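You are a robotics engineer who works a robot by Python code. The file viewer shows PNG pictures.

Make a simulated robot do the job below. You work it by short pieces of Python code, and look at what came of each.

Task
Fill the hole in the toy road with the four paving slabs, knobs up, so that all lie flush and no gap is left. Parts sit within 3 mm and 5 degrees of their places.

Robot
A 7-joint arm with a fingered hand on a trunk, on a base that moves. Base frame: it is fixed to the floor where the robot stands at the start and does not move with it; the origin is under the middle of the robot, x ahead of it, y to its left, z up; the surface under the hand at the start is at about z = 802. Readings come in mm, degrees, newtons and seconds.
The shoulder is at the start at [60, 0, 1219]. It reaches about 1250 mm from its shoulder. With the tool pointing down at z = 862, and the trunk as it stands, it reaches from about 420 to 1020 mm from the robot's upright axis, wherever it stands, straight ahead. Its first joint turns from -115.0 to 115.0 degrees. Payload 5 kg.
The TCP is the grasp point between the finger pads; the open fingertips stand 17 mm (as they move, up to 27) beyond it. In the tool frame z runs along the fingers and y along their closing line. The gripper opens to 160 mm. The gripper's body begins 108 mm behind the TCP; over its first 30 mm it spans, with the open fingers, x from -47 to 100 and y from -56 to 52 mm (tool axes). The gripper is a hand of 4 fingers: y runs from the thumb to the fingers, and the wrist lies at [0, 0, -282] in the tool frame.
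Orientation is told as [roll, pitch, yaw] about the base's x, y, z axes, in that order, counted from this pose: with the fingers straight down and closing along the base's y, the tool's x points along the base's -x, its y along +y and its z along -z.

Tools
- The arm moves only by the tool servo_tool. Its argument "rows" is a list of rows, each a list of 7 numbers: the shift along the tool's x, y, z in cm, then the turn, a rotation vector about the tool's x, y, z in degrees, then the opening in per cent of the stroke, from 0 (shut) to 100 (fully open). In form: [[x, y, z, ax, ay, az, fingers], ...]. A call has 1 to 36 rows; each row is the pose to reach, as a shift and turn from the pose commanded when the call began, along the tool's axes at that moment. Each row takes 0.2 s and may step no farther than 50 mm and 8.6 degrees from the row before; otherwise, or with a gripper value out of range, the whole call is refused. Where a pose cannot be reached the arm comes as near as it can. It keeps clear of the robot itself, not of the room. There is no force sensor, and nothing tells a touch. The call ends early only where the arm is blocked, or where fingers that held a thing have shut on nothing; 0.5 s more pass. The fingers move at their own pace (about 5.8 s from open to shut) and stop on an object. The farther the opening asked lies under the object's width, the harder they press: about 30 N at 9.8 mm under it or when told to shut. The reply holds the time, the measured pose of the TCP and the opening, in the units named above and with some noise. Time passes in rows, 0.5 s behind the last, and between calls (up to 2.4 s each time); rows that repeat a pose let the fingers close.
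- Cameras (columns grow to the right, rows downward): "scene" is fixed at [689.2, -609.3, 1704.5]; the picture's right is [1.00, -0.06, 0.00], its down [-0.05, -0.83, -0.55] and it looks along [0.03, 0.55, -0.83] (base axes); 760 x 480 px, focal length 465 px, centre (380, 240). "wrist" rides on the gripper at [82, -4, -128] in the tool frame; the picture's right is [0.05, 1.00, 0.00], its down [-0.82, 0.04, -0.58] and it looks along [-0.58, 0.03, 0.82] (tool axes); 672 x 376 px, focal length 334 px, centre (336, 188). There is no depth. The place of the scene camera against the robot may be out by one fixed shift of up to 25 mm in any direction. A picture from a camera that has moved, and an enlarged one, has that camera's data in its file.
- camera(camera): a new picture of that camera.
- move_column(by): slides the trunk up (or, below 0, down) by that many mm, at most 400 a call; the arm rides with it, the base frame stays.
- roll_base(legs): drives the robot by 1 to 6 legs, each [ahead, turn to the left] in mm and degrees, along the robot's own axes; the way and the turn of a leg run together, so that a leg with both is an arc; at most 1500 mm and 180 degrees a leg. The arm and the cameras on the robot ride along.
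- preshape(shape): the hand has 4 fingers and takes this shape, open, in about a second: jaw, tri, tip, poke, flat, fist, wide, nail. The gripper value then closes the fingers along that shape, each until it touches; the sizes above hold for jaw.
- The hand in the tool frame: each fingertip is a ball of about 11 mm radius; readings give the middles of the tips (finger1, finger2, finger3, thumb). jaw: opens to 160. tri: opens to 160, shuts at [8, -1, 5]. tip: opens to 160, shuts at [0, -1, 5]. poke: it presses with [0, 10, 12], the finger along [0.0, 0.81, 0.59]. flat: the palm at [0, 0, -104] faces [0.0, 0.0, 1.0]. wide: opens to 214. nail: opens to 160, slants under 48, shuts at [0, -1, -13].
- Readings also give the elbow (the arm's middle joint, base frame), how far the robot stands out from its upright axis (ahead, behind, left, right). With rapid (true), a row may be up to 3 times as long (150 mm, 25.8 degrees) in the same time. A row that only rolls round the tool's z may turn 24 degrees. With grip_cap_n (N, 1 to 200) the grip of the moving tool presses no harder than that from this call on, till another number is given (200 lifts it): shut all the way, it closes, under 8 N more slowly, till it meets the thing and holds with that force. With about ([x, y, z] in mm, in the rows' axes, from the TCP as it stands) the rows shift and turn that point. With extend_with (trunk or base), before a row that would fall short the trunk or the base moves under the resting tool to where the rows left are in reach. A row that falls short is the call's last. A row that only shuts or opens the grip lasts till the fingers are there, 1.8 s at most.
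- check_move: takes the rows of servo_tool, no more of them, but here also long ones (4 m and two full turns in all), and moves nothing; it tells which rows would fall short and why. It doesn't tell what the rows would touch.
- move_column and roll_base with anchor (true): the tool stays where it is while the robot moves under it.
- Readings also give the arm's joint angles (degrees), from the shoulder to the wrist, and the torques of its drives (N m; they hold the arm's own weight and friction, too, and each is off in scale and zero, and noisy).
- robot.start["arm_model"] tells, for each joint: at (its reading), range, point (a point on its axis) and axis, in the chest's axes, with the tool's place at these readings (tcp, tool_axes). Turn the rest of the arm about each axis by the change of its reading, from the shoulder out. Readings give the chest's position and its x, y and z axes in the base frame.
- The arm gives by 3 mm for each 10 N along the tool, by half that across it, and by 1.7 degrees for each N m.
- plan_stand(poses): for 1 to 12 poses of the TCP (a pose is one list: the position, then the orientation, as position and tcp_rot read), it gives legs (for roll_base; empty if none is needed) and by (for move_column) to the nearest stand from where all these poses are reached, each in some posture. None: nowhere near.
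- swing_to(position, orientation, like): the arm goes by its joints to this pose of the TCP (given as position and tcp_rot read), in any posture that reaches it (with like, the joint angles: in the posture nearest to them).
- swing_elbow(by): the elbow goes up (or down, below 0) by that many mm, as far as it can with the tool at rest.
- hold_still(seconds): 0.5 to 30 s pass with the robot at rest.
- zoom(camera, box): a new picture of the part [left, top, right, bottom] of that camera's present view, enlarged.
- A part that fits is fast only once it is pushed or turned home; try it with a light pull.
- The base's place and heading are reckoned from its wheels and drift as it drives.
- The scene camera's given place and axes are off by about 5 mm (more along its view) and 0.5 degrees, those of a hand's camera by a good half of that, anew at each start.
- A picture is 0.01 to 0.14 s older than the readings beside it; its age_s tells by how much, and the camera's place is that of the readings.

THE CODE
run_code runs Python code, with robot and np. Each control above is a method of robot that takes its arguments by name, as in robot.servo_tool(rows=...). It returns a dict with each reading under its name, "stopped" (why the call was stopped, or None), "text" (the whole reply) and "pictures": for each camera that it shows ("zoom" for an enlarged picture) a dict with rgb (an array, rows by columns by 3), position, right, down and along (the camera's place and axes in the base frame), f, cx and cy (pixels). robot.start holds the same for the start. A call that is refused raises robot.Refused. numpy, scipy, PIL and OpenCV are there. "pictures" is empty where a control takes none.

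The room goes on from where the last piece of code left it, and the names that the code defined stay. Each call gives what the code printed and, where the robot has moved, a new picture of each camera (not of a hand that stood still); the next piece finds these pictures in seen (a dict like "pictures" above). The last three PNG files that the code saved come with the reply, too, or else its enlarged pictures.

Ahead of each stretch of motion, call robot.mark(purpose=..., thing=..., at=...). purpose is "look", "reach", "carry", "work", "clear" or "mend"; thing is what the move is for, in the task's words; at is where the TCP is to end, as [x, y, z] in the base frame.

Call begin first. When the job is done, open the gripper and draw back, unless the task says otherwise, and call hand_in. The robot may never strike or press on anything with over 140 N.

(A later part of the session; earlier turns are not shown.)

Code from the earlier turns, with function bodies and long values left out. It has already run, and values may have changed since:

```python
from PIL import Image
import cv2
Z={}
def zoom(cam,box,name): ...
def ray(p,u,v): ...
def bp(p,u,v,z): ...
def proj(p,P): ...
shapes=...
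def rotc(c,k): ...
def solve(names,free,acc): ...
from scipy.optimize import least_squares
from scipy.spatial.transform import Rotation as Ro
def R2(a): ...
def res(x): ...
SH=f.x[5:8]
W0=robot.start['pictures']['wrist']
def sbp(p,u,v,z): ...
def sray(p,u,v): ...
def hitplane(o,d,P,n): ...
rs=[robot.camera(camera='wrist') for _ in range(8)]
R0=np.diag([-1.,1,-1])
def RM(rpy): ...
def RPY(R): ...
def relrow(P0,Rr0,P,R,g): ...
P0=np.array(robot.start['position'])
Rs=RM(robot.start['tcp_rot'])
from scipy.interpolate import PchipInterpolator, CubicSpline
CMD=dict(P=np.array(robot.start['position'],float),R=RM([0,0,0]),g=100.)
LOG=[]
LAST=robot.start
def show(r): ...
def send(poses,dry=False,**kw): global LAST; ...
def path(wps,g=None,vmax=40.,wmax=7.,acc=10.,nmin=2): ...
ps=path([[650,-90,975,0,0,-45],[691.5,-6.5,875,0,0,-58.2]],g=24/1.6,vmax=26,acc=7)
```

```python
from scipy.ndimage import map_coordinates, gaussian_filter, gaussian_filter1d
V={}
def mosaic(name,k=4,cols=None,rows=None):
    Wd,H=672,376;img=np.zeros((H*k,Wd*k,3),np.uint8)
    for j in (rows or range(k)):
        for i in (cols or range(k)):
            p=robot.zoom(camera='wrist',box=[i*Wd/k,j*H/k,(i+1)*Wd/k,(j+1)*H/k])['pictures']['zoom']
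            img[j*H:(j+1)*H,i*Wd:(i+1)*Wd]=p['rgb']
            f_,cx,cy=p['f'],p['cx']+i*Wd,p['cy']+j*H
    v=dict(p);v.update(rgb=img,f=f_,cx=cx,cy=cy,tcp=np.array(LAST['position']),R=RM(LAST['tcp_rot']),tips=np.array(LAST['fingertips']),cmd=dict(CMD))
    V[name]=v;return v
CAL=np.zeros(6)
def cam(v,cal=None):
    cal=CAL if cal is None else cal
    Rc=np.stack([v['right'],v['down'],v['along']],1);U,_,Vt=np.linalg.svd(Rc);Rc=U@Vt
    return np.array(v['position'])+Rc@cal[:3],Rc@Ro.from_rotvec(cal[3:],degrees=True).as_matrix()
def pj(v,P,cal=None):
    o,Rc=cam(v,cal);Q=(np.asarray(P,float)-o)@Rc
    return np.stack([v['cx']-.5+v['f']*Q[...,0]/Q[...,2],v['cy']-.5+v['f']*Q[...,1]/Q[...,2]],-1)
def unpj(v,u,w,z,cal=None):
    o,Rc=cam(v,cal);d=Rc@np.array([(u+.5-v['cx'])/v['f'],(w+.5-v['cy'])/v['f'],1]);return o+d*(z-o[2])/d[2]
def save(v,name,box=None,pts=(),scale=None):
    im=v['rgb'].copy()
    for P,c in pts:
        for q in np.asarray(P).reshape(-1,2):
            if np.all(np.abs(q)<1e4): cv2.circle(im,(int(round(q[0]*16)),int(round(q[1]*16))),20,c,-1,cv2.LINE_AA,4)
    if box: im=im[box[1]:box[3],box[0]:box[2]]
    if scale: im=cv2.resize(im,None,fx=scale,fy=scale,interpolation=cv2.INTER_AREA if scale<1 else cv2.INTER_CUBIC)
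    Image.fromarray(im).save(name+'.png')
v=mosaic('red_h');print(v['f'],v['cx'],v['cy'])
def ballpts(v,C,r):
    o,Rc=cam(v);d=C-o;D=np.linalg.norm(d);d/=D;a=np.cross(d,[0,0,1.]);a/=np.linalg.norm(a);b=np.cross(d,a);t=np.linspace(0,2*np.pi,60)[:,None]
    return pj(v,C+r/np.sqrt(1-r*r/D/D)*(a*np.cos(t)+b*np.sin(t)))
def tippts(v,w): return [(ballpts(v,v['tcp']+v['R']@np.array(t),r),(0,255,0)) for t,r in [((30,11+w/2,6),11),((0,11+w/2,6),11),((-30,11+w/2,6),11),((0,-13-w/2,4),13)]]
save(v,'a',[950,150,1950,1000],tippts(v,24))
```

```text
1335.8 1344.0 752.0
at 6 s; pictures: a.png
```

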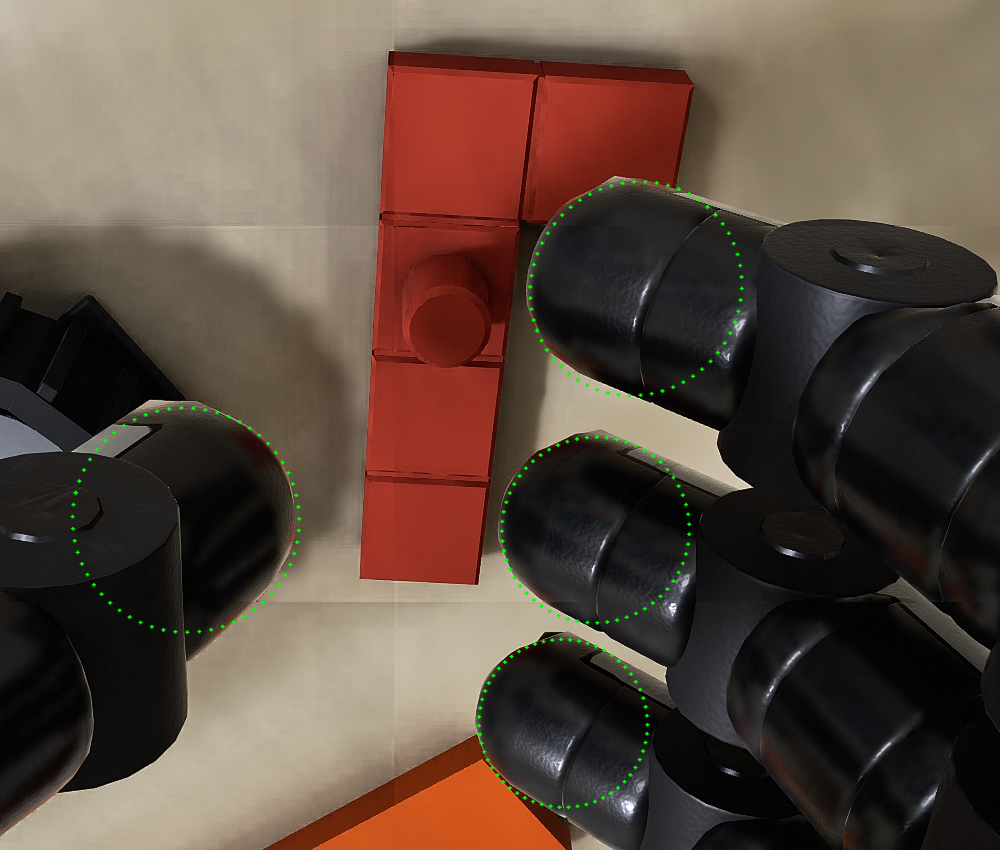

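```python
G=dict(c=22.,g=.5,t=8.,b=.8,h=14.,r=6.5)
def Rz(a): return Ro.from_euler('z',a,degrees=True).as_matrix()
def poseR(p): return Ro.from_rotvec([p[3],p[4],0],degrees=True).as_matrix()@Rz(p[5])
def slab_samples(name,n=9):
    cs=shapes[name];out=[]
    for (x,y) in cs:
        for nx,ny in [(1,0),(-1,0),(0,1),(0,-1)]:
            if (x+nx,y+ny) in cs: continue
            for s in np.linspace(-.36,.36,n): out.append((x+nx*.5-ny*s,y+ny*.5+nx*s,nx,ny))
    return np.array(out)
def slab_sil(v,Sm,p,G,cal=None):
    R=poseR(p);n3=np.c_[Sm[:,2:],np.zeros(len(Sm))];T=np.c_[-Sm[:,3],Sm[:,2],np.zeros(len(Sm))]
    base=np.c_[Sm[:,:2]*G['c'],np.zeros(len(Sm))]-n3*G['g']
    prof=[(-G['b'],0),(0,-G['b']),(0,-G['t']+G['b']),(-G['b'],-G['t'])]   # z=0 is the slab's top
    X=np.stack([(base+n3*o+[0,0,z])@R.T+p[:3] for o,z in prof]);Q=pj(v,X,cal)
    t2=pj(v,X[0]+T@R.T,cal)-Q[0];N=np.c_[t2[:,1],-t2[:,0]];N/=np.linalg.norm(N,axis=1)[:,None]
    N*=np.sign(((pj(v,X[0]+n3@R.T,cal)-Q[0])*N).sum(1))[:,None]
    k=((Q-Q[0])*N).sum(2).argmax(0);return Q[k,np.arange(len(Sm))],N
def find_edges(F,Q,N,w,sign=-1):
    s=np.arange(-w,w+.01,.5);T=np.c_[-N[:,1],N[:,0]]
    P=Q[:,None,None,:]+s[None,:,None,None]*N[:,None,None,:]+np.arange(-4,5,2)[None,None,:,None]*T[:,None,None,:]
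    if F.ndim==2:
        pr=map_coordinates(F,[P[...,1],P[...,0]],order=1,mode='nearest').mean(2);gr=sign*gaussian_filter1d(pr,2,axis=1,order=1,mode='nearest')
    else:
        gr=np.sqrt(sum(gaussian_filter1d(map_coordinates(F[...,c],[P[...,1],P[...,0]],order=1,mode='nearest').mean(2),2,axis=1,order=1,mode='nearest')**2 for c in range(F.shape[2])))
    k=gr[:,1:-1].argmax(1)+1;i=np.arange(len(Q));a,b,c=gr[i,k-1],gr[i,k],gr[i,k+1]
    d=s[k]+.5*np.clip(.5*(a-c)/(a-2*b+c-1e-9),-1,1)
    return Q+d[:,None]*N,b*5
def feat(v,name):
    I=v['rgb'].astype(np.float32);r,g,b=I[...,0],I[...,1],I[...,2];s=r+g+b+30
    return dict(red=lambda:(r-g)/s,yellow=lambda:(r+g-2*b)/300,blue=lambda:(b-r)/s,grey=lambda:(b-r)/s*2,floor=lambda:(r-b)/100,lum=lambda:s/600)[name]()
def valid(v,Q,mask):
    H,Wd=v['rgb'].shape[:2];ok=(Q[:,0]>8)&(Q[:,0]<Wd-8)&(Q[:,1]>8)&(Q[:,1]<H-8)
    if mask is not None:
        q=np.clip(Q.round().astype(int),0,[Wd-1,H-1]);ok&=mask[q[:,1],q[:,0]]==0
    return ok
def fit_slab(v,name,p0,free=(0,1,5),mask=None,ws=(20,8,4),thr=.06,F=None,prior=None):
    p=np.array(p0,float);Sm=slab_samples(name);F=feat(v,name) if F is None else F;free=list(free)
    for w in ws:
        Q,N=slab_sil(v,Sm,p,G);E,st=find_edges(F,Q,N,w);ok=valid(v,Q,mask)&(st>thr)
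        def res(x):
            q=p.copy();q[free]=x;Q2,_=slab_sil(v,Sm[ok],q,G);r=((Q2-E[ok])*N[ok]).sum(1)
            return r if prior is None else np.r_[r,(q-np.array(p0))/np.array(prior)]
        f=least_squares(res,p[free],loss='cauchy',f_scale=max(.7,w/6));p[free]=f.x
    rr=f.fun[:ok.sum()];inl=np.abs(rr)<2
    print(name,'pose',p,'n',ok.sum(),'inl',inl.sum(),'rms %.2f'%np.sqrt(np.mean(rr[inl]**2)))
    v['obs_'+name]=(Sm[ok][inl],E[ok][inl],N[ok][inl]);v['pose_'+name]=p
    return p
def knobpts(v,p):
    t=np.linspace(0,2*np.pi,30);R=poseR(p)
    return np.concatenate([pj(v,np.c_[r*np.cos(t),r*np.sin(t),z+0*t]@R.T+p[:3]) for r,z in [(G['r'],0),(G['r']-G['b'],G['h'])]])
def slabpts(v,name,p): return [(slab_sil(v,slab_samples(name),p,G)[0],(0,255,255)),(knobpts(v,p),(255,255,255))]
def handmask(v,w,w13=None):
    m=np.zeros(v['rgb'].shape[:2],np.uint8);w13=w if w13 is None else w13
    for x,ww in [(30,w13),(0,w),(-30,w13)]:
        ch=[((x,11+ww/2,6),12.5),((x,29+ww/2,-12),16),((x,54+ww/3,-48),17),((x,45,-95),17)]
        for (a,ra),(b,rb) in zip(ch,ch[1:]):
            q=np.concatenate([ballpts(v,v['tcp']+v['R']@np.array(c,float),r_) for c,r_ in [(a,ra),(b,rb)]]);cv2.fillConvexPoly(m,cv2.convexHull(q.astype(np.int32)),1)
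    ch=[((0,-13-w/2,4),14.5),((0,-31-w/2,-14),19),((0,-56-w/3,-48),21),((0,-45,-95),19)]
    for (a,ra),(b,rb) in zip(ch,ch[1:]):
        q=np.concatenate([ballpts(v,v['tcp']+v['R']@np.array(c,float),r_) for c,r_ in [(a,ra),(b,rb)]]);cv2.fillConvexPoly(m,cv2.convexHull(q.astype(np.int32)),1)
    return m
def maskpts(m): return [(np.concatenate(cv2.findContours(m,cv2.RETR_LIST,cv2.CHAIN_APPROX_NONE)[0])[::12,0].astype(float),(255,0,255))]
m=handmask(v,24)
p=fit_slab(v,'red',[691.6,-6.5,810,0,0,31.8],mask=m,ws=(30,12,5))
p=fit_slab(v,'red',p,free=(0,1,2,5),mask=m,ws=(6,4))
save(v,'a',[1150,150,1800,800],slabpts(v,'red',p)+maskpts(m),scale=1.5)
```

```text
red pose [693.4    0.25 810.     0.     0.    31.43] n 30 inl 29 rms 0.58
red pose [693.28   0.36 810.52   0.     0.    31.35] n 30 inl 29 rms 0.19
at 6 s; pictures: a.png
```

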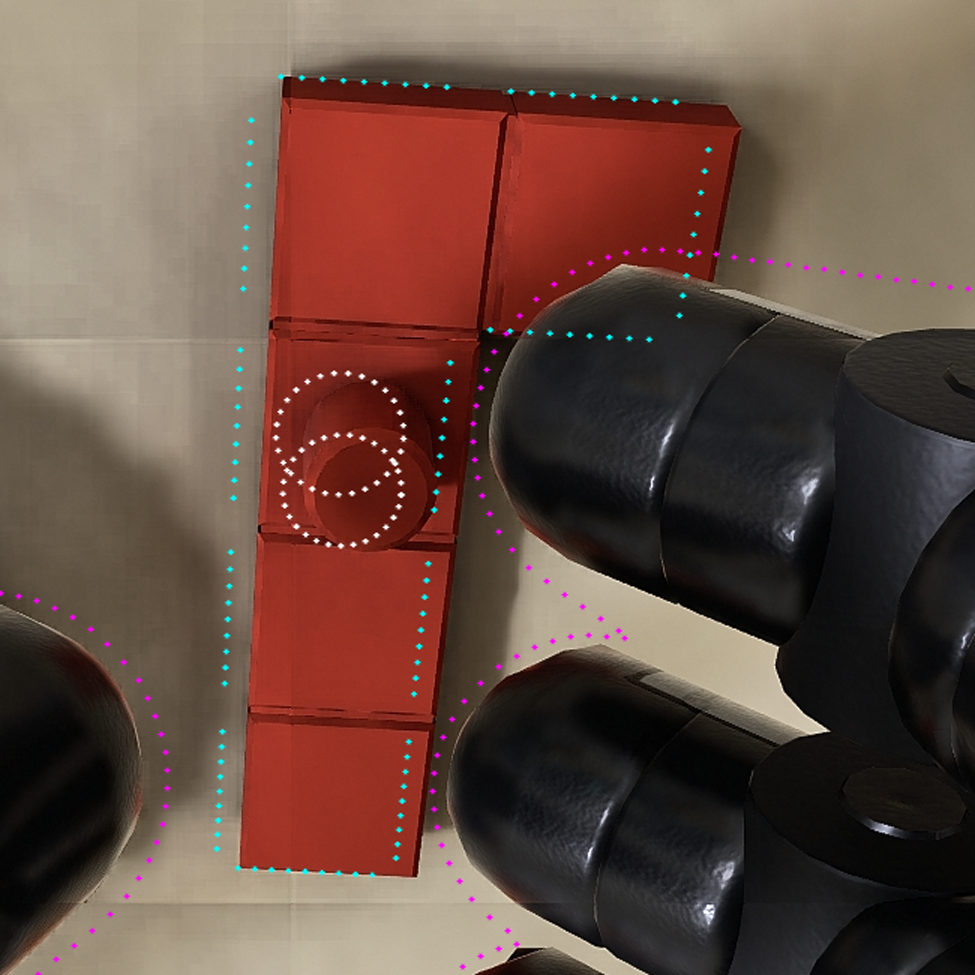

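```python
p=fit_slab(v,'red',[695.8,2,810,0,0,31.4],mask=m,ws=(20,8,5))
p=fit_slab(v,'red',p,free=(0,1,2,5),mask=m,ws=(6,4))
Sm,E,N=v['obs_red']
def res(x):
    Q,_=slab_sil(v,Sm,np.r_[x[:3],0,0,x[3]],dict(G,g=x[4]));return ((Q-E)*N).sum(1)
f=least_squares(res,[*p[:3],p[5],.5]);print(f.x,f.fun.std());G['g']=f.x[4];p=np.r_[f.x[:3],0,0,f.x[3]]
p=fit_slab(v,'red',p,free=(0,1,2,5),mask=m,ws=(4,))
save(v,'a',[1150,150,1800,800],slabpts(v,'red',p),scale=1.5)
save(v,'b',[1300,360,1500,540],slabpts(v,'red',p),scale=4)
```

```text
red pose [695.73   1.7  810.     0.     0.    31.31] n 95 inl 95 rms 0.40
red pose [695.63   1.79 810.5    0.     0.    31.31] n 95 inl 95 rms 0.19
[695.65   1.77 810.43  31.31   0.49] 0.1839869789753835
red pose [695.65   1.78 810.44   0.     0.    31.31] n 95 inl 95 rms 0.18
at 6 s; pictures: a.png, b.png
```

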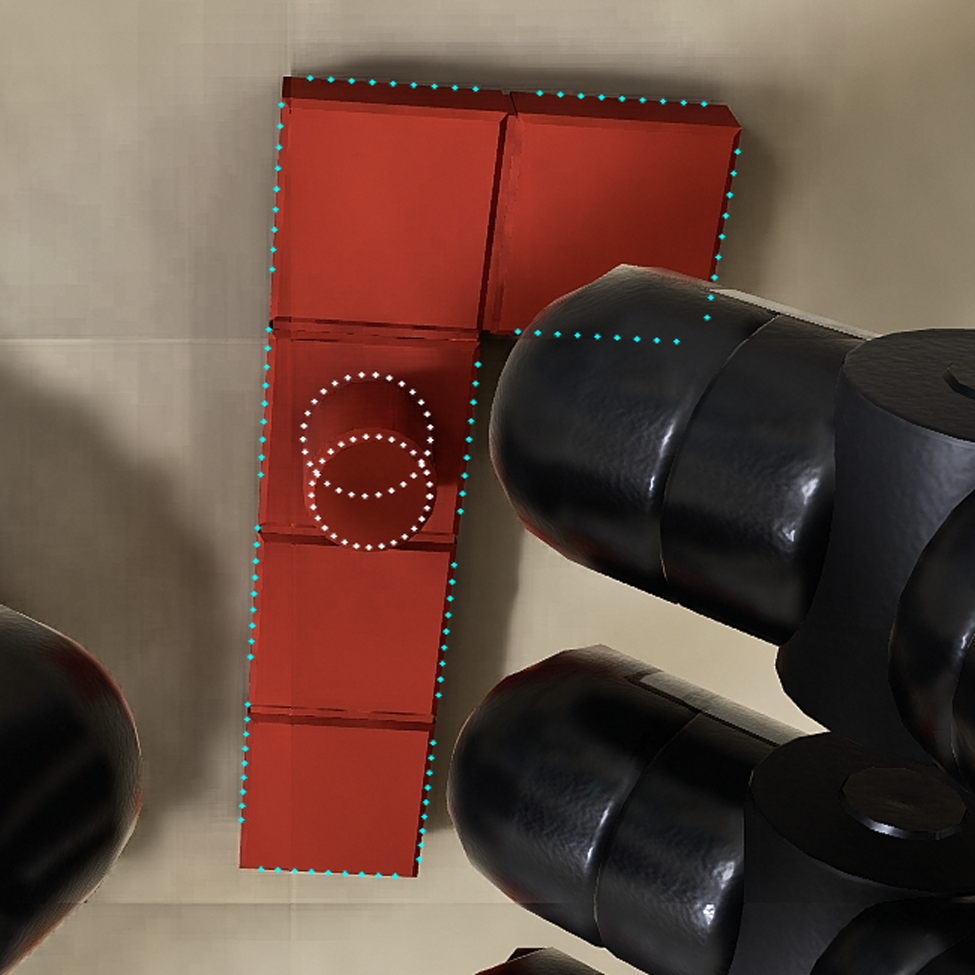

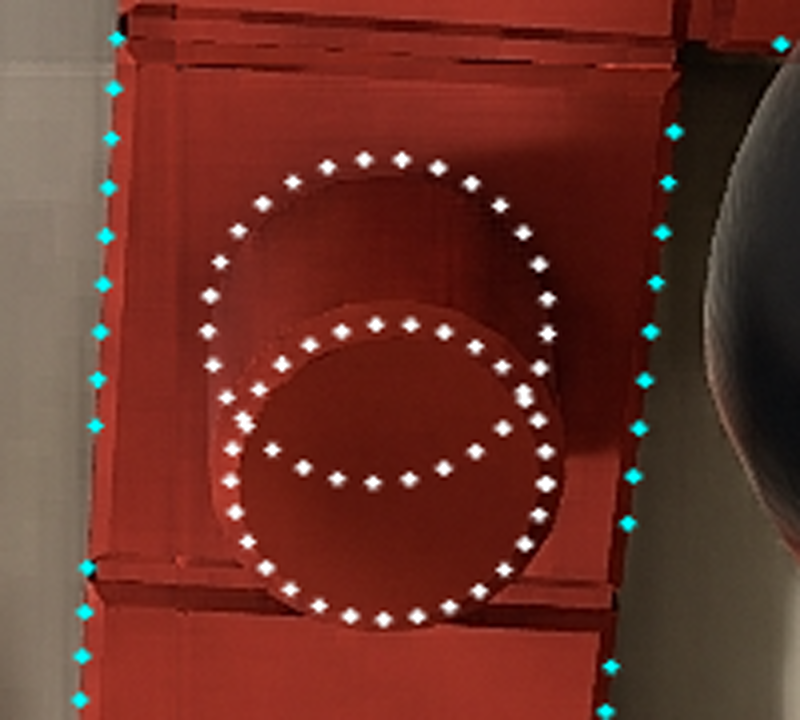

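```python
ROLL=3.1;GP=np.array([0,-.3,5.05])
def grasp_tcp(p,yaw,hh=12.3):
    R=RM([ROLL,0,yaw]);return p[:3]+[0,0,hh]-R@GP
T=grasp_tcp(p,-58.7);off=np.array(LAST['position'])-CMD['P'];print(T,off)
robot.mark(purpose='reach',thing='red paving slab',at=T.tolist())
Tc=T-off*[1,1,.5]
r=send(path([[Tc[0],Tc[1],Tc[2]+16,ROLL,0,-58.7],[*Tc,ROLL,0,-58.7]],vmax=14,acc=4))
v=mosaic('red_g');m=handmask(v,24)
p=fit_slab(v,'red',p,free=(0,1,2,5),mask=m,ws=(25,8,4))
print('want',grasp_tcp(p,-58.7),'is',v['tcp'])
save(v,'a',[950,150,1950,1150],slabpts(v,'red',p)+tippts(v,24))
```

```text
[695.67   1.79 827.8 ] [1.3 0.9 0.9]
t 7.3 stopped None pos [695.0, 0.4, 827.9] rot [3.2, 0.0, -58.7] grip 24.2
 cmd [694.37   0.89 827.35] [  3.1   0.  -58.7] tips [[29.6, 22.2, 6.0], [0.6, 22.1, 6.6], [-30.1, 22.2, 5.7], [0.7, -25.3, 4.9]]
 q [7.3, 49.0, 8.4, 108.6, -13.5, 20.6, -20.6] tau [0.17, -41.3, 0.38, -3.55, -0.29, -0.28, -0.17] elbow [461.3, -42.9, 1514.1] chest [0.4, -1.3, 1219.2]
red pose [695.42   0.79 810.03   0.     0.    31.24] n 86 inl 73 rms 0.23
want [695.44   0.8  827.39] is [695.    0.4 827.9]
at 7 s; pictures: scene, wrist, a.png
```

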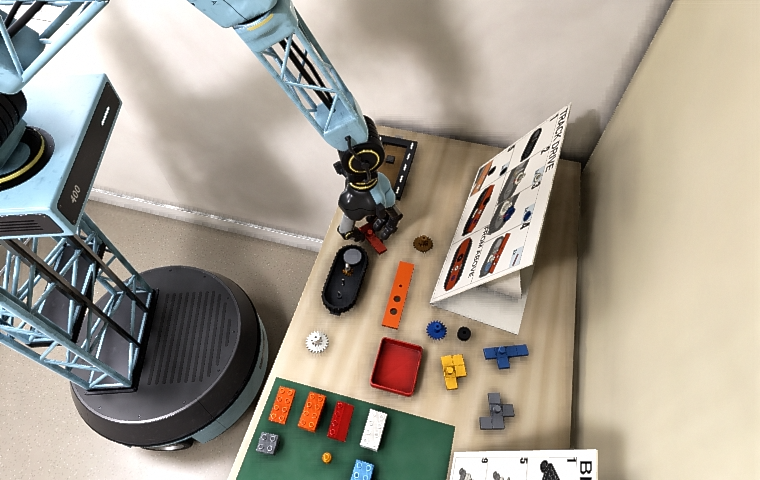

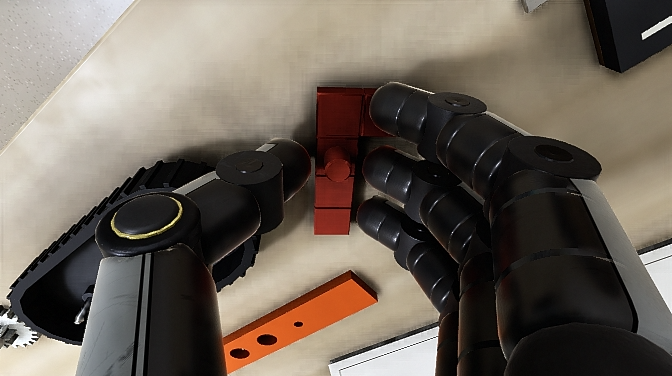

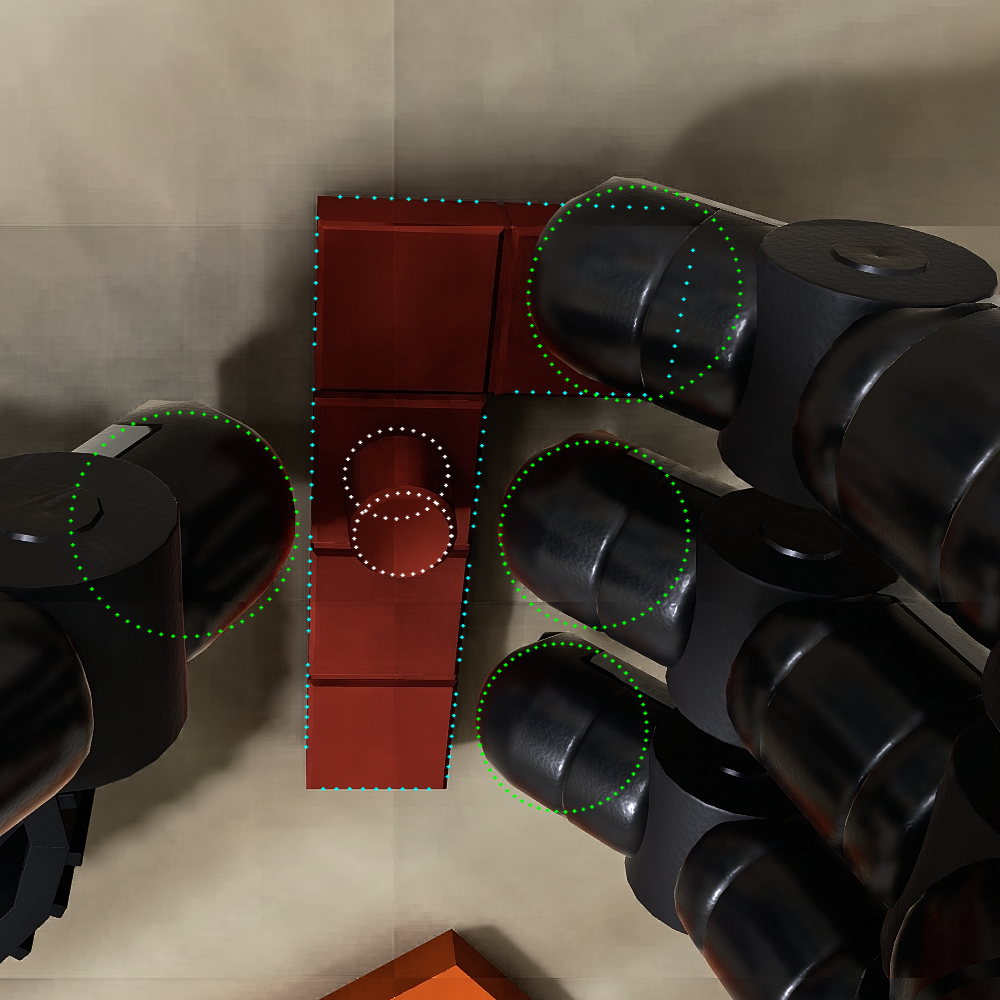

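```python
for vv in V.values():
    o,Rc=cam(vv);print(vv['R'].T@(o-vv['tcp']),Ro.from_matrix(vv['R'].T@Rc).as_rotvec(degrees=True))
RTC=Ro.from_matrix([vv['R'].T@cam(vv)[1] for vv in V.values()]+[Rs.T@cam(W0)[1]]).mean().as_matrix()
vh=V['red_h'];F=feat(vh,'lum')
balls=[((30,23,6),11),((0,23,6),11),((-30,23,6),11),((0,-25,4),13)]
def setool(v,ct):
    o,Rc=cam(v);v['R']=Rc@RTC.T;v['tcp']=o-v['R']@ct
ct=np.array([82,-4,-128.])
def allb(ct):
    setool(vh,ct);Q=[ballpts(vh,vh['tcp']+vh['R']@np.array(t,float),r) for t,r in balls]
    N=[(q-q.mean(0))/np.linalg.norm(q-q.mean(0),axis=1)[:,None] for q in Q]
    sel=[(n@np.array([-.85,.5])>.35) if i<3 else (n@np.array([.9,.3])>.5) for i,n in enumerate(N)]
    return np.concatenate(Q),np.concatenate(N),np.concatenate(sel)
for w in (10,5):
    Q,N,sel=allb(ct);E,st=find_edges(F,Q,N,w,sign=1)
    f=least_squares(lambda x:((allb(x)[0]-E)*N).sum(1)[sel],ct,loss='cauchy');ct=f.x;print(ct,f.fun.std())
CT=ct
for vv in V.values(): setool(vv,CT)
print('knob base in tool',v['R'].T@(p[:3]-v['tcp']),'grip pt in tool',v['R'].T@(p[:3]+[0,0,12.3]-v['tcp']))
save(vh,'a',[950,250,1750,1000],tippts(vh,24),scale=1.2)
```

```text
[  83.19   -5.57 -128.62] [-28.17 -26.59  83.93]
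[  83.95   -4.67 -127.96] [-28.07 -26.93  83.9 ]
[  81.15   -4.59 -126.44] 3.8822243069874074
[  81.22   -4.62 -126.47] 2.020398806003617
knob base in tool [-2.3   0.04 19.53] grip pt in tool [-2.32  0.69  7.25]
at 7 s; pictures: a.png
```

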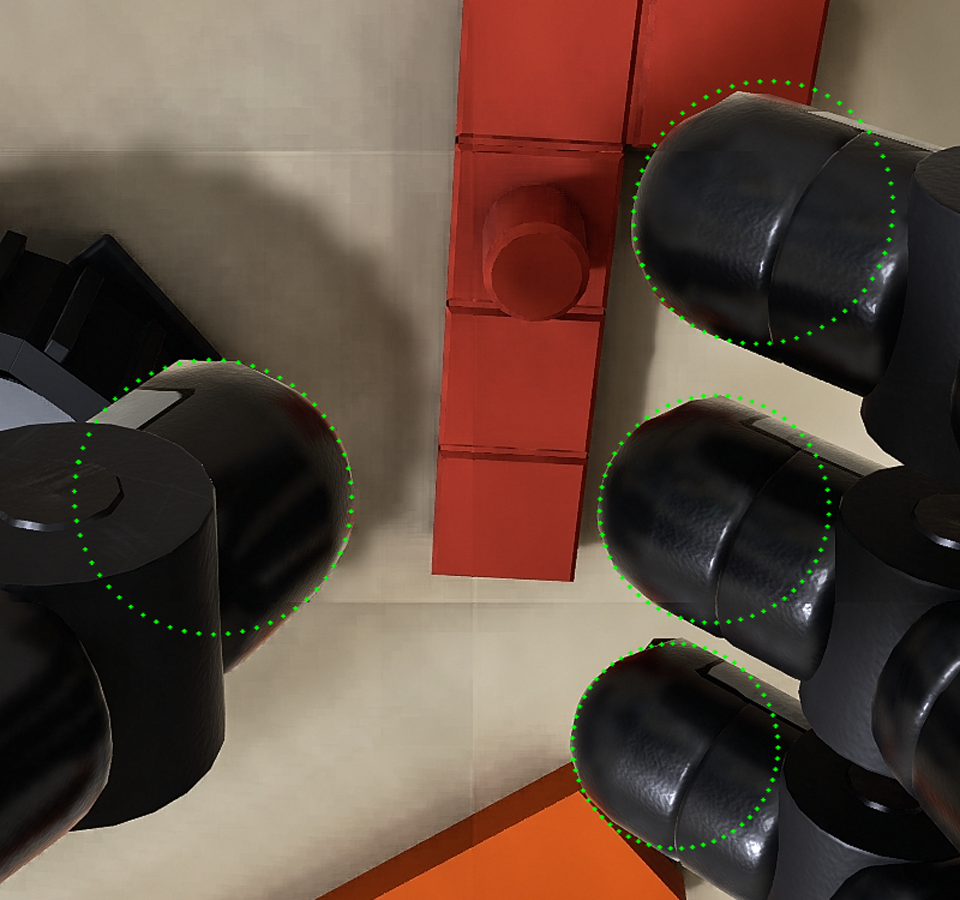

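```python
def gam(name,box,v,scale,g=.55,pts=()):
    vv=dict(v);vv['rgb']=(255*(v['rgb']/255.)**g).astype(np.uint8);save(vv,name,box,pts,scale)
gam('a',[1400,300,2000,1000],vh,1.5)
# free radius and y for the three fingers alone
def allb2(x,sp):
    ct=np.array([x[0],-4.6,x[1]]);setool(vh,ct);Q=[ballpts(vh,vh['tcp']+vh['R']@np.array([a,x[2],6.]),x[3]) for a in (sp,0,-sp)]
    N=[(q-q.mean(0))/np.linalg.norm(q-q.mean(0),axis=1)[:,None] for q in Q]
    return np.concatenate(Q),np.concatenate(N)
for sp in (30,29.8):
    x=np.array([82,-127.5,23,11])
    for w in (8,5,4):
        Q,N=allb2(x,sp);E,st=find_edges(vh['rgb'].astype(np.float32)/255,Q,N,w);sel=(N@np.array([-.95,.3])>.25)
        f=least_squares(lambda x:((allb2(x,sp)[0]-E)*N).sum(1)[sel],x,loss='soft_l1');x=f.x
    print(sp,x,f.fun.std())
zoom('scene',[335,205,415,260],'tips')
```

```text
30 [  81.91 -127.36   22.99   10.81] 1.5298300998352556
29.8 [  81.36 -126.46   22.81   10.74] 1.5134325549976024
tips (480, 760, 3) {'position': array([ 689.2, -609.3, 1704.5]), 'right': array([ 1.  , -0.06,  0.  ]), 'down': array([-0.05, -0.83, -0.55]), 'along': array([ 0.03,  0.55, -0.83]), 'f': 4055.7, 'cx': 423.6, 'cy': 305.5, 'age_s': 0.119}
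at 7 s; pictures: a.png, tips.png
```

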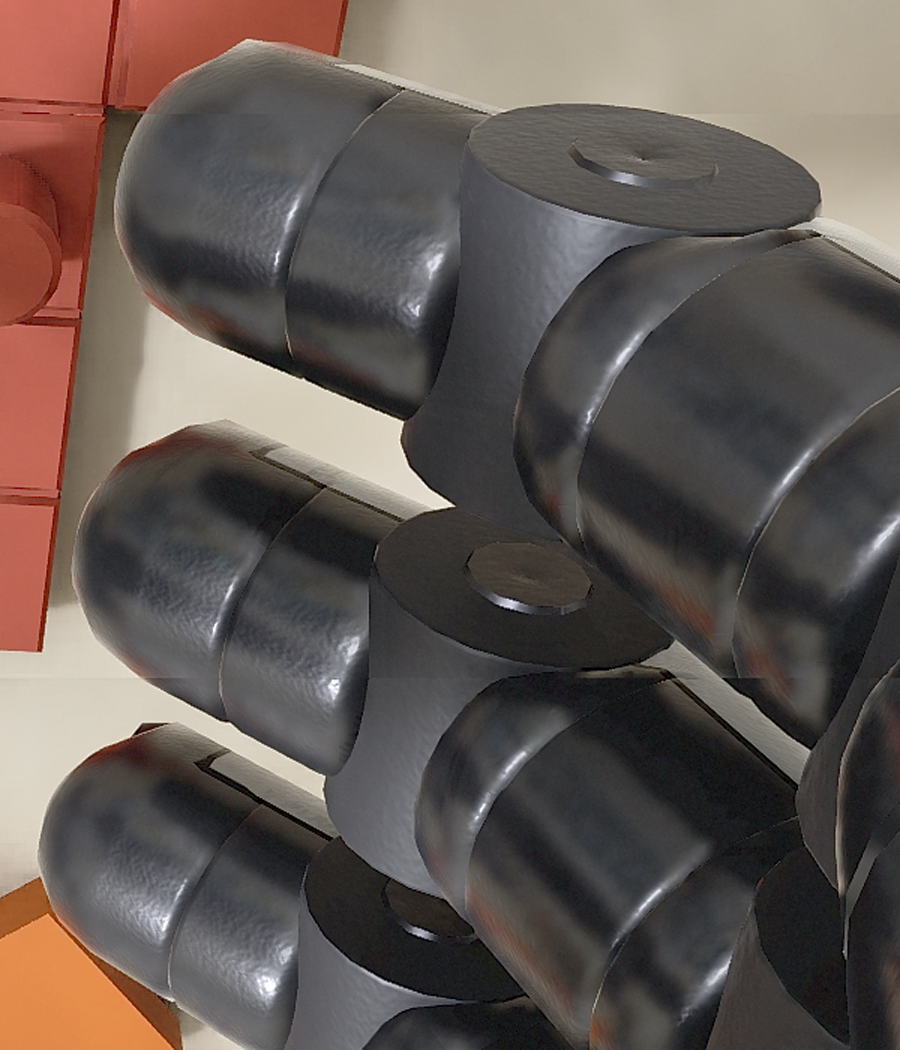

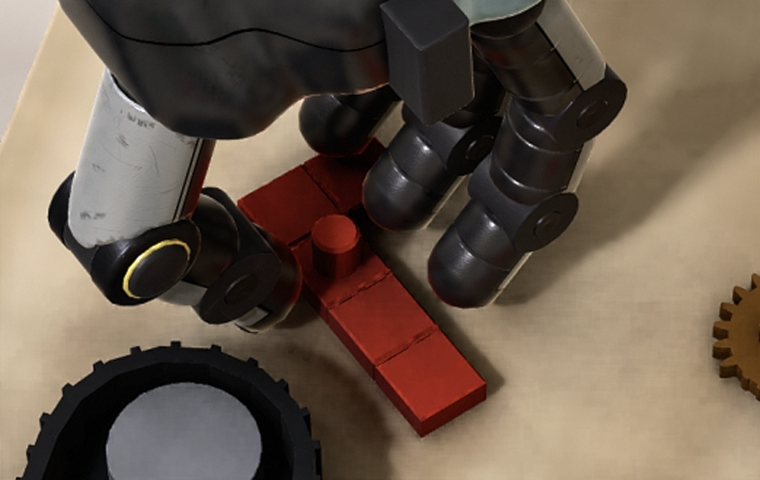

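```python
vs=dict(Z['tips']);vs['position']=np.array(vs['position'])+SH+[3.8,7.3,0]
ms=np.zeros((480,760),np.uint8);cv2.fillPoly(ms,[np.array([(290,0),(290,160),(370,165),(355,200),(375,240),(760,240),(760,0)]),np.array([(0,190),(245,200),(310,260),(300,340),(0,340)])],1)
for it in range(3):
    ps_=fit_slab(vs,'red',p,free=(0,1,5),mask=ms,ws=(10,5,3));vs['position']=vs['position']+np.r_[p[:2]-ps_[:2],0]
def both(x):
    setool(v,x[:3]);setool(vh,x[:3]);Qs=[];Ns=[]
    for vv,tv in ((vs,v),(vh,vh)):
        Q=[ballpts(vv,tv['tcp']+tv['R']@np.array([a,23,6.]),x[3]) for a in (30,0,-30)]
        Qs.append(np.concatenate(Q));Ns.append(np.concatenate([(q-q.mean(0))/np.linalg.norm(q-q.mean(0),axis=1)[:,None] for q in Q]))
    return Qs,Ns
x=np.array([81.9,-4.6,-127.3,10.9])
for w in (8,5,4):
    Qs,Ns=both(x);Es=[find_edges((vv['rgb'].astype(np.float32)/255)**.5,Q,N,w)[0] for vv,Q,N in zip((vs,vh),Qs,Ns)]
    sels=[Ns[0]@np.array([-.7,.7])>.45,Ns[1]@np.array([-.95,.3])>.25]
    f=least_squares(lambda x:np.concatenate([((Q-E)*N).sum(1)[s] for Q,E,N,s in zip(both(x)[0],Es,Ns,sels)]),x,loss='soft_l1');x=f.x
print(x,f.fun.std());CT=x[:3]
for vv in V.values(): setool(vv,CT)
print('grip pt in tool',v['R'].T@(p[:3]+[0,0,12.3]-v['tcp']))
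gam('a',[200,80,560,450],vs,2.5,pts=[(both(x)[0][0],(0,255,0))]+slabpts(vs,'red',ps_))
```

```text
red pose [695.55   1.35 810.03   0.     0.    31.47] n 66 inl 65 rms 0.99
red pose [695.42   0.79 810.03   0.     0.    31.47] n 66 inl 65 rms 0.99
red pose [695.42   0.79 810.03   0.     0.    31.47] n 66 inl 65 rms 0.99
[  82.36   -4.69 -128.16   10.83] 1.3700873568566658
grip pt in tool [-1.18  0.62  5.56]
at 7 s; pictures: a.png
```

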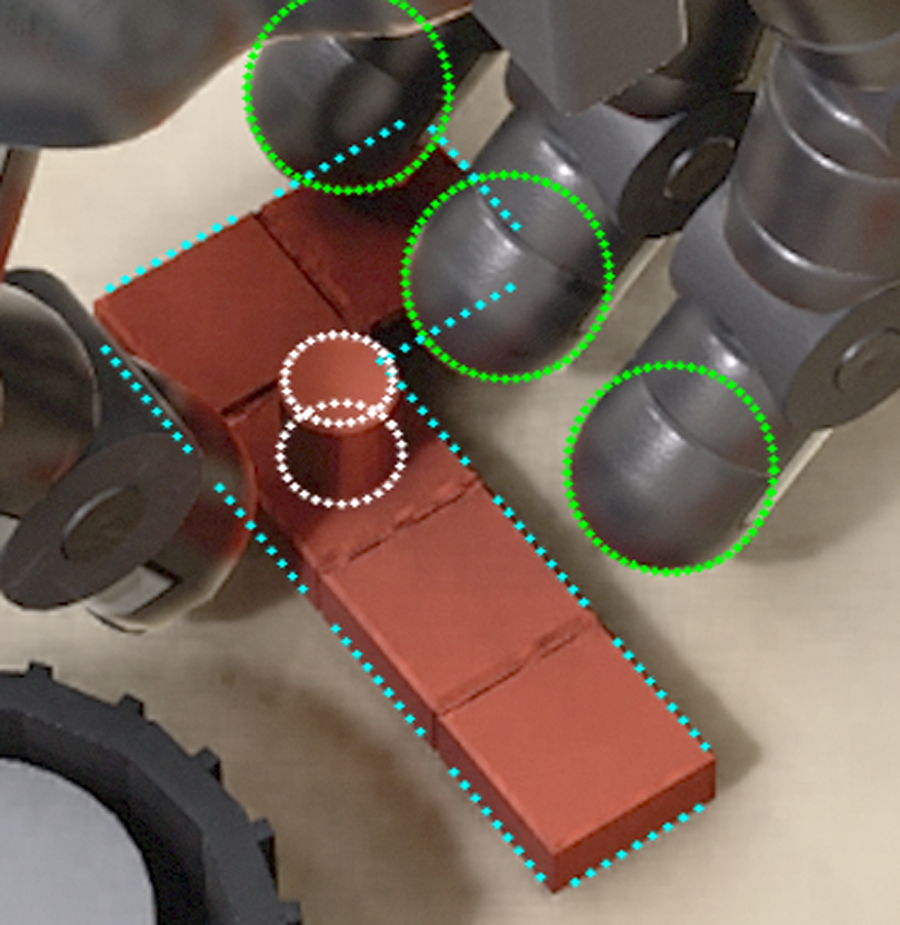

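```python
GP=np.array([0,0.1,5.05])
d=v['R']@(v['R'].T@(p[:3]+[0,0,12.3]-v['tcp'])-GP)
Pn=CMD['P']+d
r=send([(Pn,CMD['R'],0),(Pn,CMD['R'],0)],grip_cap_n=12)
def look(name,**k):
    v=mosaic(name,**k);setool(v,CT);return v
def inhand(v,p):
    t=v['R'].T@(p[:3]-v['tcp']);R=v['R'].T@poseR(p);return t,R
def pose_from(P,R):
    z=R[:,2];ax=np.cross([0,0,1],z);rv=ax/max(np.linalg.norm(ax),1e-12)*np.degrees(np.arccos(np.clip(z[2],-1,1)))
    Y=Ro.from_rotvec(rv,degrees=True).as_matrix().T@R;return np.r_[P,rv[:2],np.degrees(np.arctan2(Y[1,0],Y[0,0]))]
def predict(v,h): return pose_from(v['tcp']+v['R']@h[0],v['R']@h[1])
v=look('red_c');m=handmask(v,12,2*(LAST['fingertips'][0][1]-10.3))
p=fit_slab(v,'red',p,free=range(6),mask=m,ws=(20,8,4));H=inhand(v,p);print(H[0])
gam('a',[950,150,1950,1150],v,1,pts=slabpts(v,'red',p)+maskpts(m))
```

```text
t 8.1 stopped None pos [696.1, 0.5, 827.6] rot [3.3, 0.1, -58.7] grip 10.0
 cmd [695.45   0.16 826.87] [  3.1   0.  -58.7] tips [[29.7, 16.3, 5.9], [-0.2, 16.0, 5.9], [-29.5, 15.0, 5.9], [-0.2, -18.1, 4.8]]
 q [7.6, 49.1, 8.6, 108.4, -13.5, 20.6, -20.8] tau [0.1, -39.21, 0.47, -2.75, -0.27, 0.09, -0.25] elbow [461.2, -50.1, 1514.9] chest [0.3, -1.3, 1219.2]
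red pose [696.78  -0.8  806.92  -2.21  -1.27  32.76] n 46 inl 46 rms 0.15
[-1.89 -1.08 21.49]
at 8 s; pictures: scene, wrist, a.png
```

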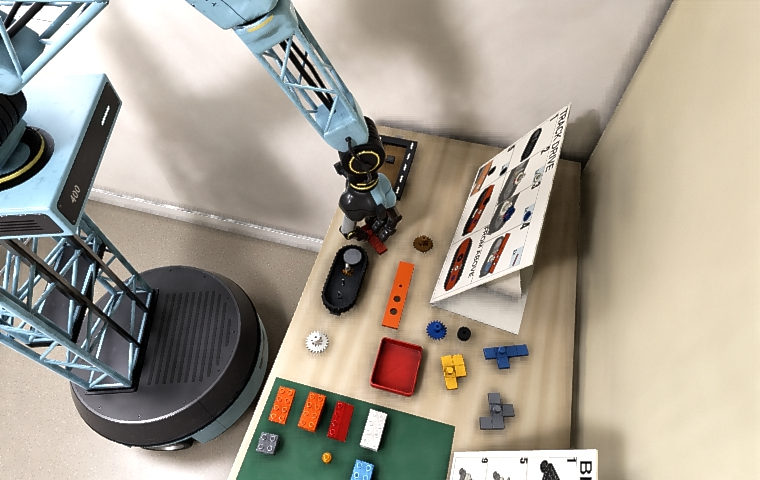

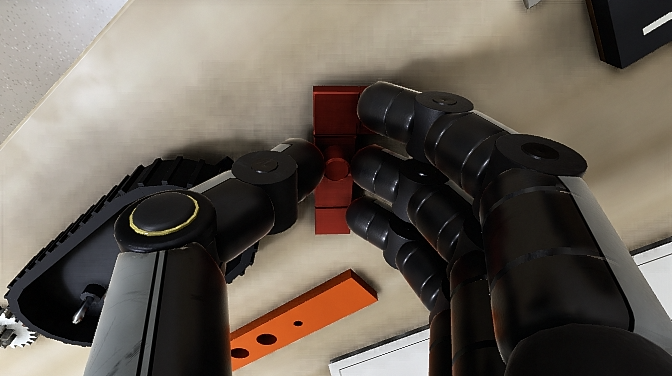

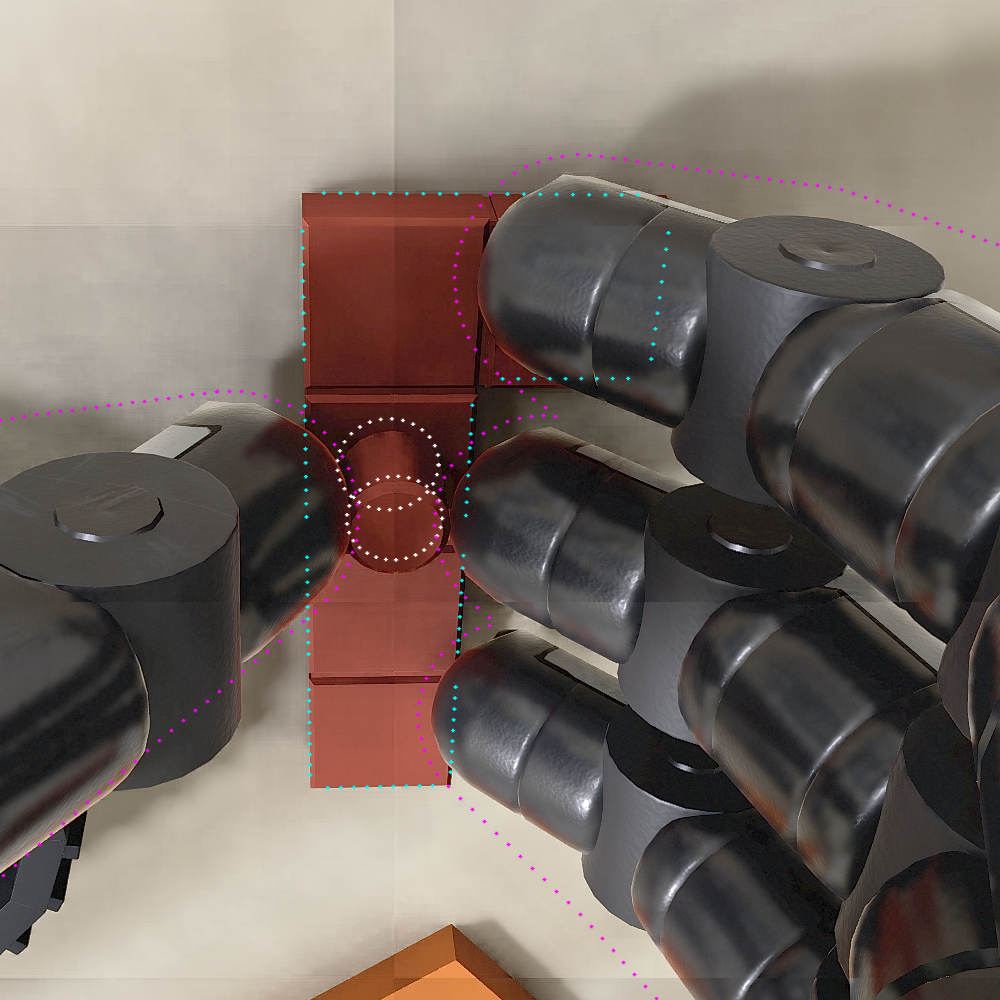

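```python
RG=dict(iu=33.,iv=77.,ou=55.,ov=99.,m=11.,d=8.,du=44.,dw=1.6,dl=10.,dp=40.,dz=0.1)
def road_samples(RG):
    X=[];Nn=[];K=[];
    def rect(cx,cy,a,b,out,kind,na,nb):
        for nx,ny in [(1,0),(-1,0),(0,1),(0,-1)]:
            n=nb if nx else na
            for s in (np.linspace(-.85,.85,n) if n>1 else [0]):
                X.append((cx+(nx*a if nx else s*a),cy+(ny*b if ny else s*b),RG['dz'] if kind==3 else 0));Nn.append((out*nx,out*ny,0));K.append(kind)
    rect(0,0,RG['iu'],RG['iv'],-1,0,24,50);rect(0,22,RG['m'],RG['m'],1,1,8,8);rect(0,0,RG['ou'],RG['ov'],1,2,24,40)
    for su in (-1,1):
        for k in range(-2,3): rect(su*RG['du'],k*RG['dp'],RG['dw'],RG['dl'],-1,3,1,4)
    return np.array(X,float),np.array(Nn,float),np.array(K)
def road_sil(v,p,RG,cal=None):
    X0,n3,K=road_samples(RG);R=poseR(p);T=np.c_[-n3[:,1],n3[:,0],n3[:,2]]
    X=np.stack([(X0+np.outer(K!=3,[0,0,z]))@R.T+p[:3] for z in (0,-RG['d'])]);Q=pj(v,X,cal)
    t2=pj(v,X[0]+T@R.T,cal)-Q[0];N=np.c_[t2[:,1],-t2[:,0]];N/=np.linalg.norm(N,axis=1)[:,None]
    N*=np.sign(((pj(v,X[0]+n3@R.T,cal)-Q[0])*N).sum(1))[:,None]
    k=((Q-Q[0])*N).sum(2).argmax(0);return Q[k,np.arange(len(K))],N,K,k
def fit_road(v,p0,free=(0,1,2,5),mask=None,ws=(20,8,4),thr=.04,prior=None):
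    p=np.array(p0,float);F=v['rgb'][...,0].astype(np.float32)/255;free=list(free)
    for w in ws:
        Q,N,K,k=road_sil(v,p,RG);E,st=find_edges(F,Q,N,w,sign=1);ok=valid(v,Q,mask)&(st>thr)&~((K==2)&(k==1))
        def res(x):
            q=p.copy();q[free]=x;r=((road_sil(v,q,RG)[0]-E)*N).sum(1)[ok]
            return r if prior is None else np.r_[r,(q-np.array(p0))/np.array(prior)]
        f=least_squares(res,p[free],loss='cauchy',f_scale=max(.7,w/4));p[free]=f.x
    rr=((road_sil(v,p,RG)[0]-E)*N).sum(1);inl=ok&(np.abs(rr)<2)
    print('road pose',p,'n',ok.sum(),'inl',inl.sum(),'rms %.2f'%np.sqrt(np.mean(rr[inl]**2)))
    v['obs_road']=(ok,E,N);v['pose_road']=p;return p
def roadpts(v,p): return [(road_sil(v,p,RG)[0],(0,255,0))]
SH2=vs['position']-np.array(Z['tips']['position']);print(SH2)
vr=dict(Z['road']);vr['position']=np.array(vr['position'])+SH2
pr=fit_road(vr,[750.7+3.7,209.1+6.8,813,0,0,-18.5],free=(0,1,5),ws=(8,4,3))
pr=fit_road(vr,pr,free=(0,1,2,5),ws=(4,3))
def fit_RG(views,keys,free=(0,1,2,5)):
    free=list(free);n=len(keys);nf=len(free)
    def res(x):
        g=dict(RG,**dict(zip(keys,x[:n])));out=[]
        for i,v in enumerate(views):
            q=v['pose_road'].copy();q[free]=x[n+nf*i:n+nf*i+nf];ok,E,N=v['obs_road'];out.append(((road_sil(v,q,g)[0]-E)*N).sum(1)[ok])
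        return np.concatenate(out)
    f=least_squares(res,np.r_[[RG[k] for k in keys],np.concatenate([v['pose_road'][free] for v in views])],loss='cauchy',f_scale=.7)
    print({k:round(float(a),2) for k,a in zip(keys,f.x)},f.x[n:],'med',np.median(np.abs(f.fun)));return dict(zip(keys,f.x[:n]))
RG.update(fit_RG([vr],['iu','iv','ou','m','du','dw','dl','dp']))
pr=fit_road(vr,[754.4,216,813,0,0,-18.5],free=(0,1,5),ws=(6,4,3))
save(vr,'a',[150,20,550,430],roadpts(vr,pr),2.4)
v=look('red_c')
save(v,'b',[2000,0,2688,400],roadpts(v,pr),1.4)
gam('c',[1200,300,1680,980],v,1.8)
```

```text
[-8.81  4.33 -1.52]
road pose [753.5  215.11 813.     0.     0.   -18.7 ] n 285 inl 234 rms 0.56
road pose [753.77 217.38 810.84   0.     0.   -18.69] n 285 inl 255 rms 0.79
{'iu': 32.81, 'iv': 75.42, 'ou': 55.16, 'm': 10.29, 'du': 43.92, 'dw': 1.67, 'dl': 10.08, 'dp': 39.67} [753.61 215.15 812.98 -18.7 ] med 0.07010544223238555
road pose [753.58 215.06 813.     0.     0.   -18.69] n 288 inl 281 rms 0.47
at 8 s; pictures: a.png, b.png, c.png
```

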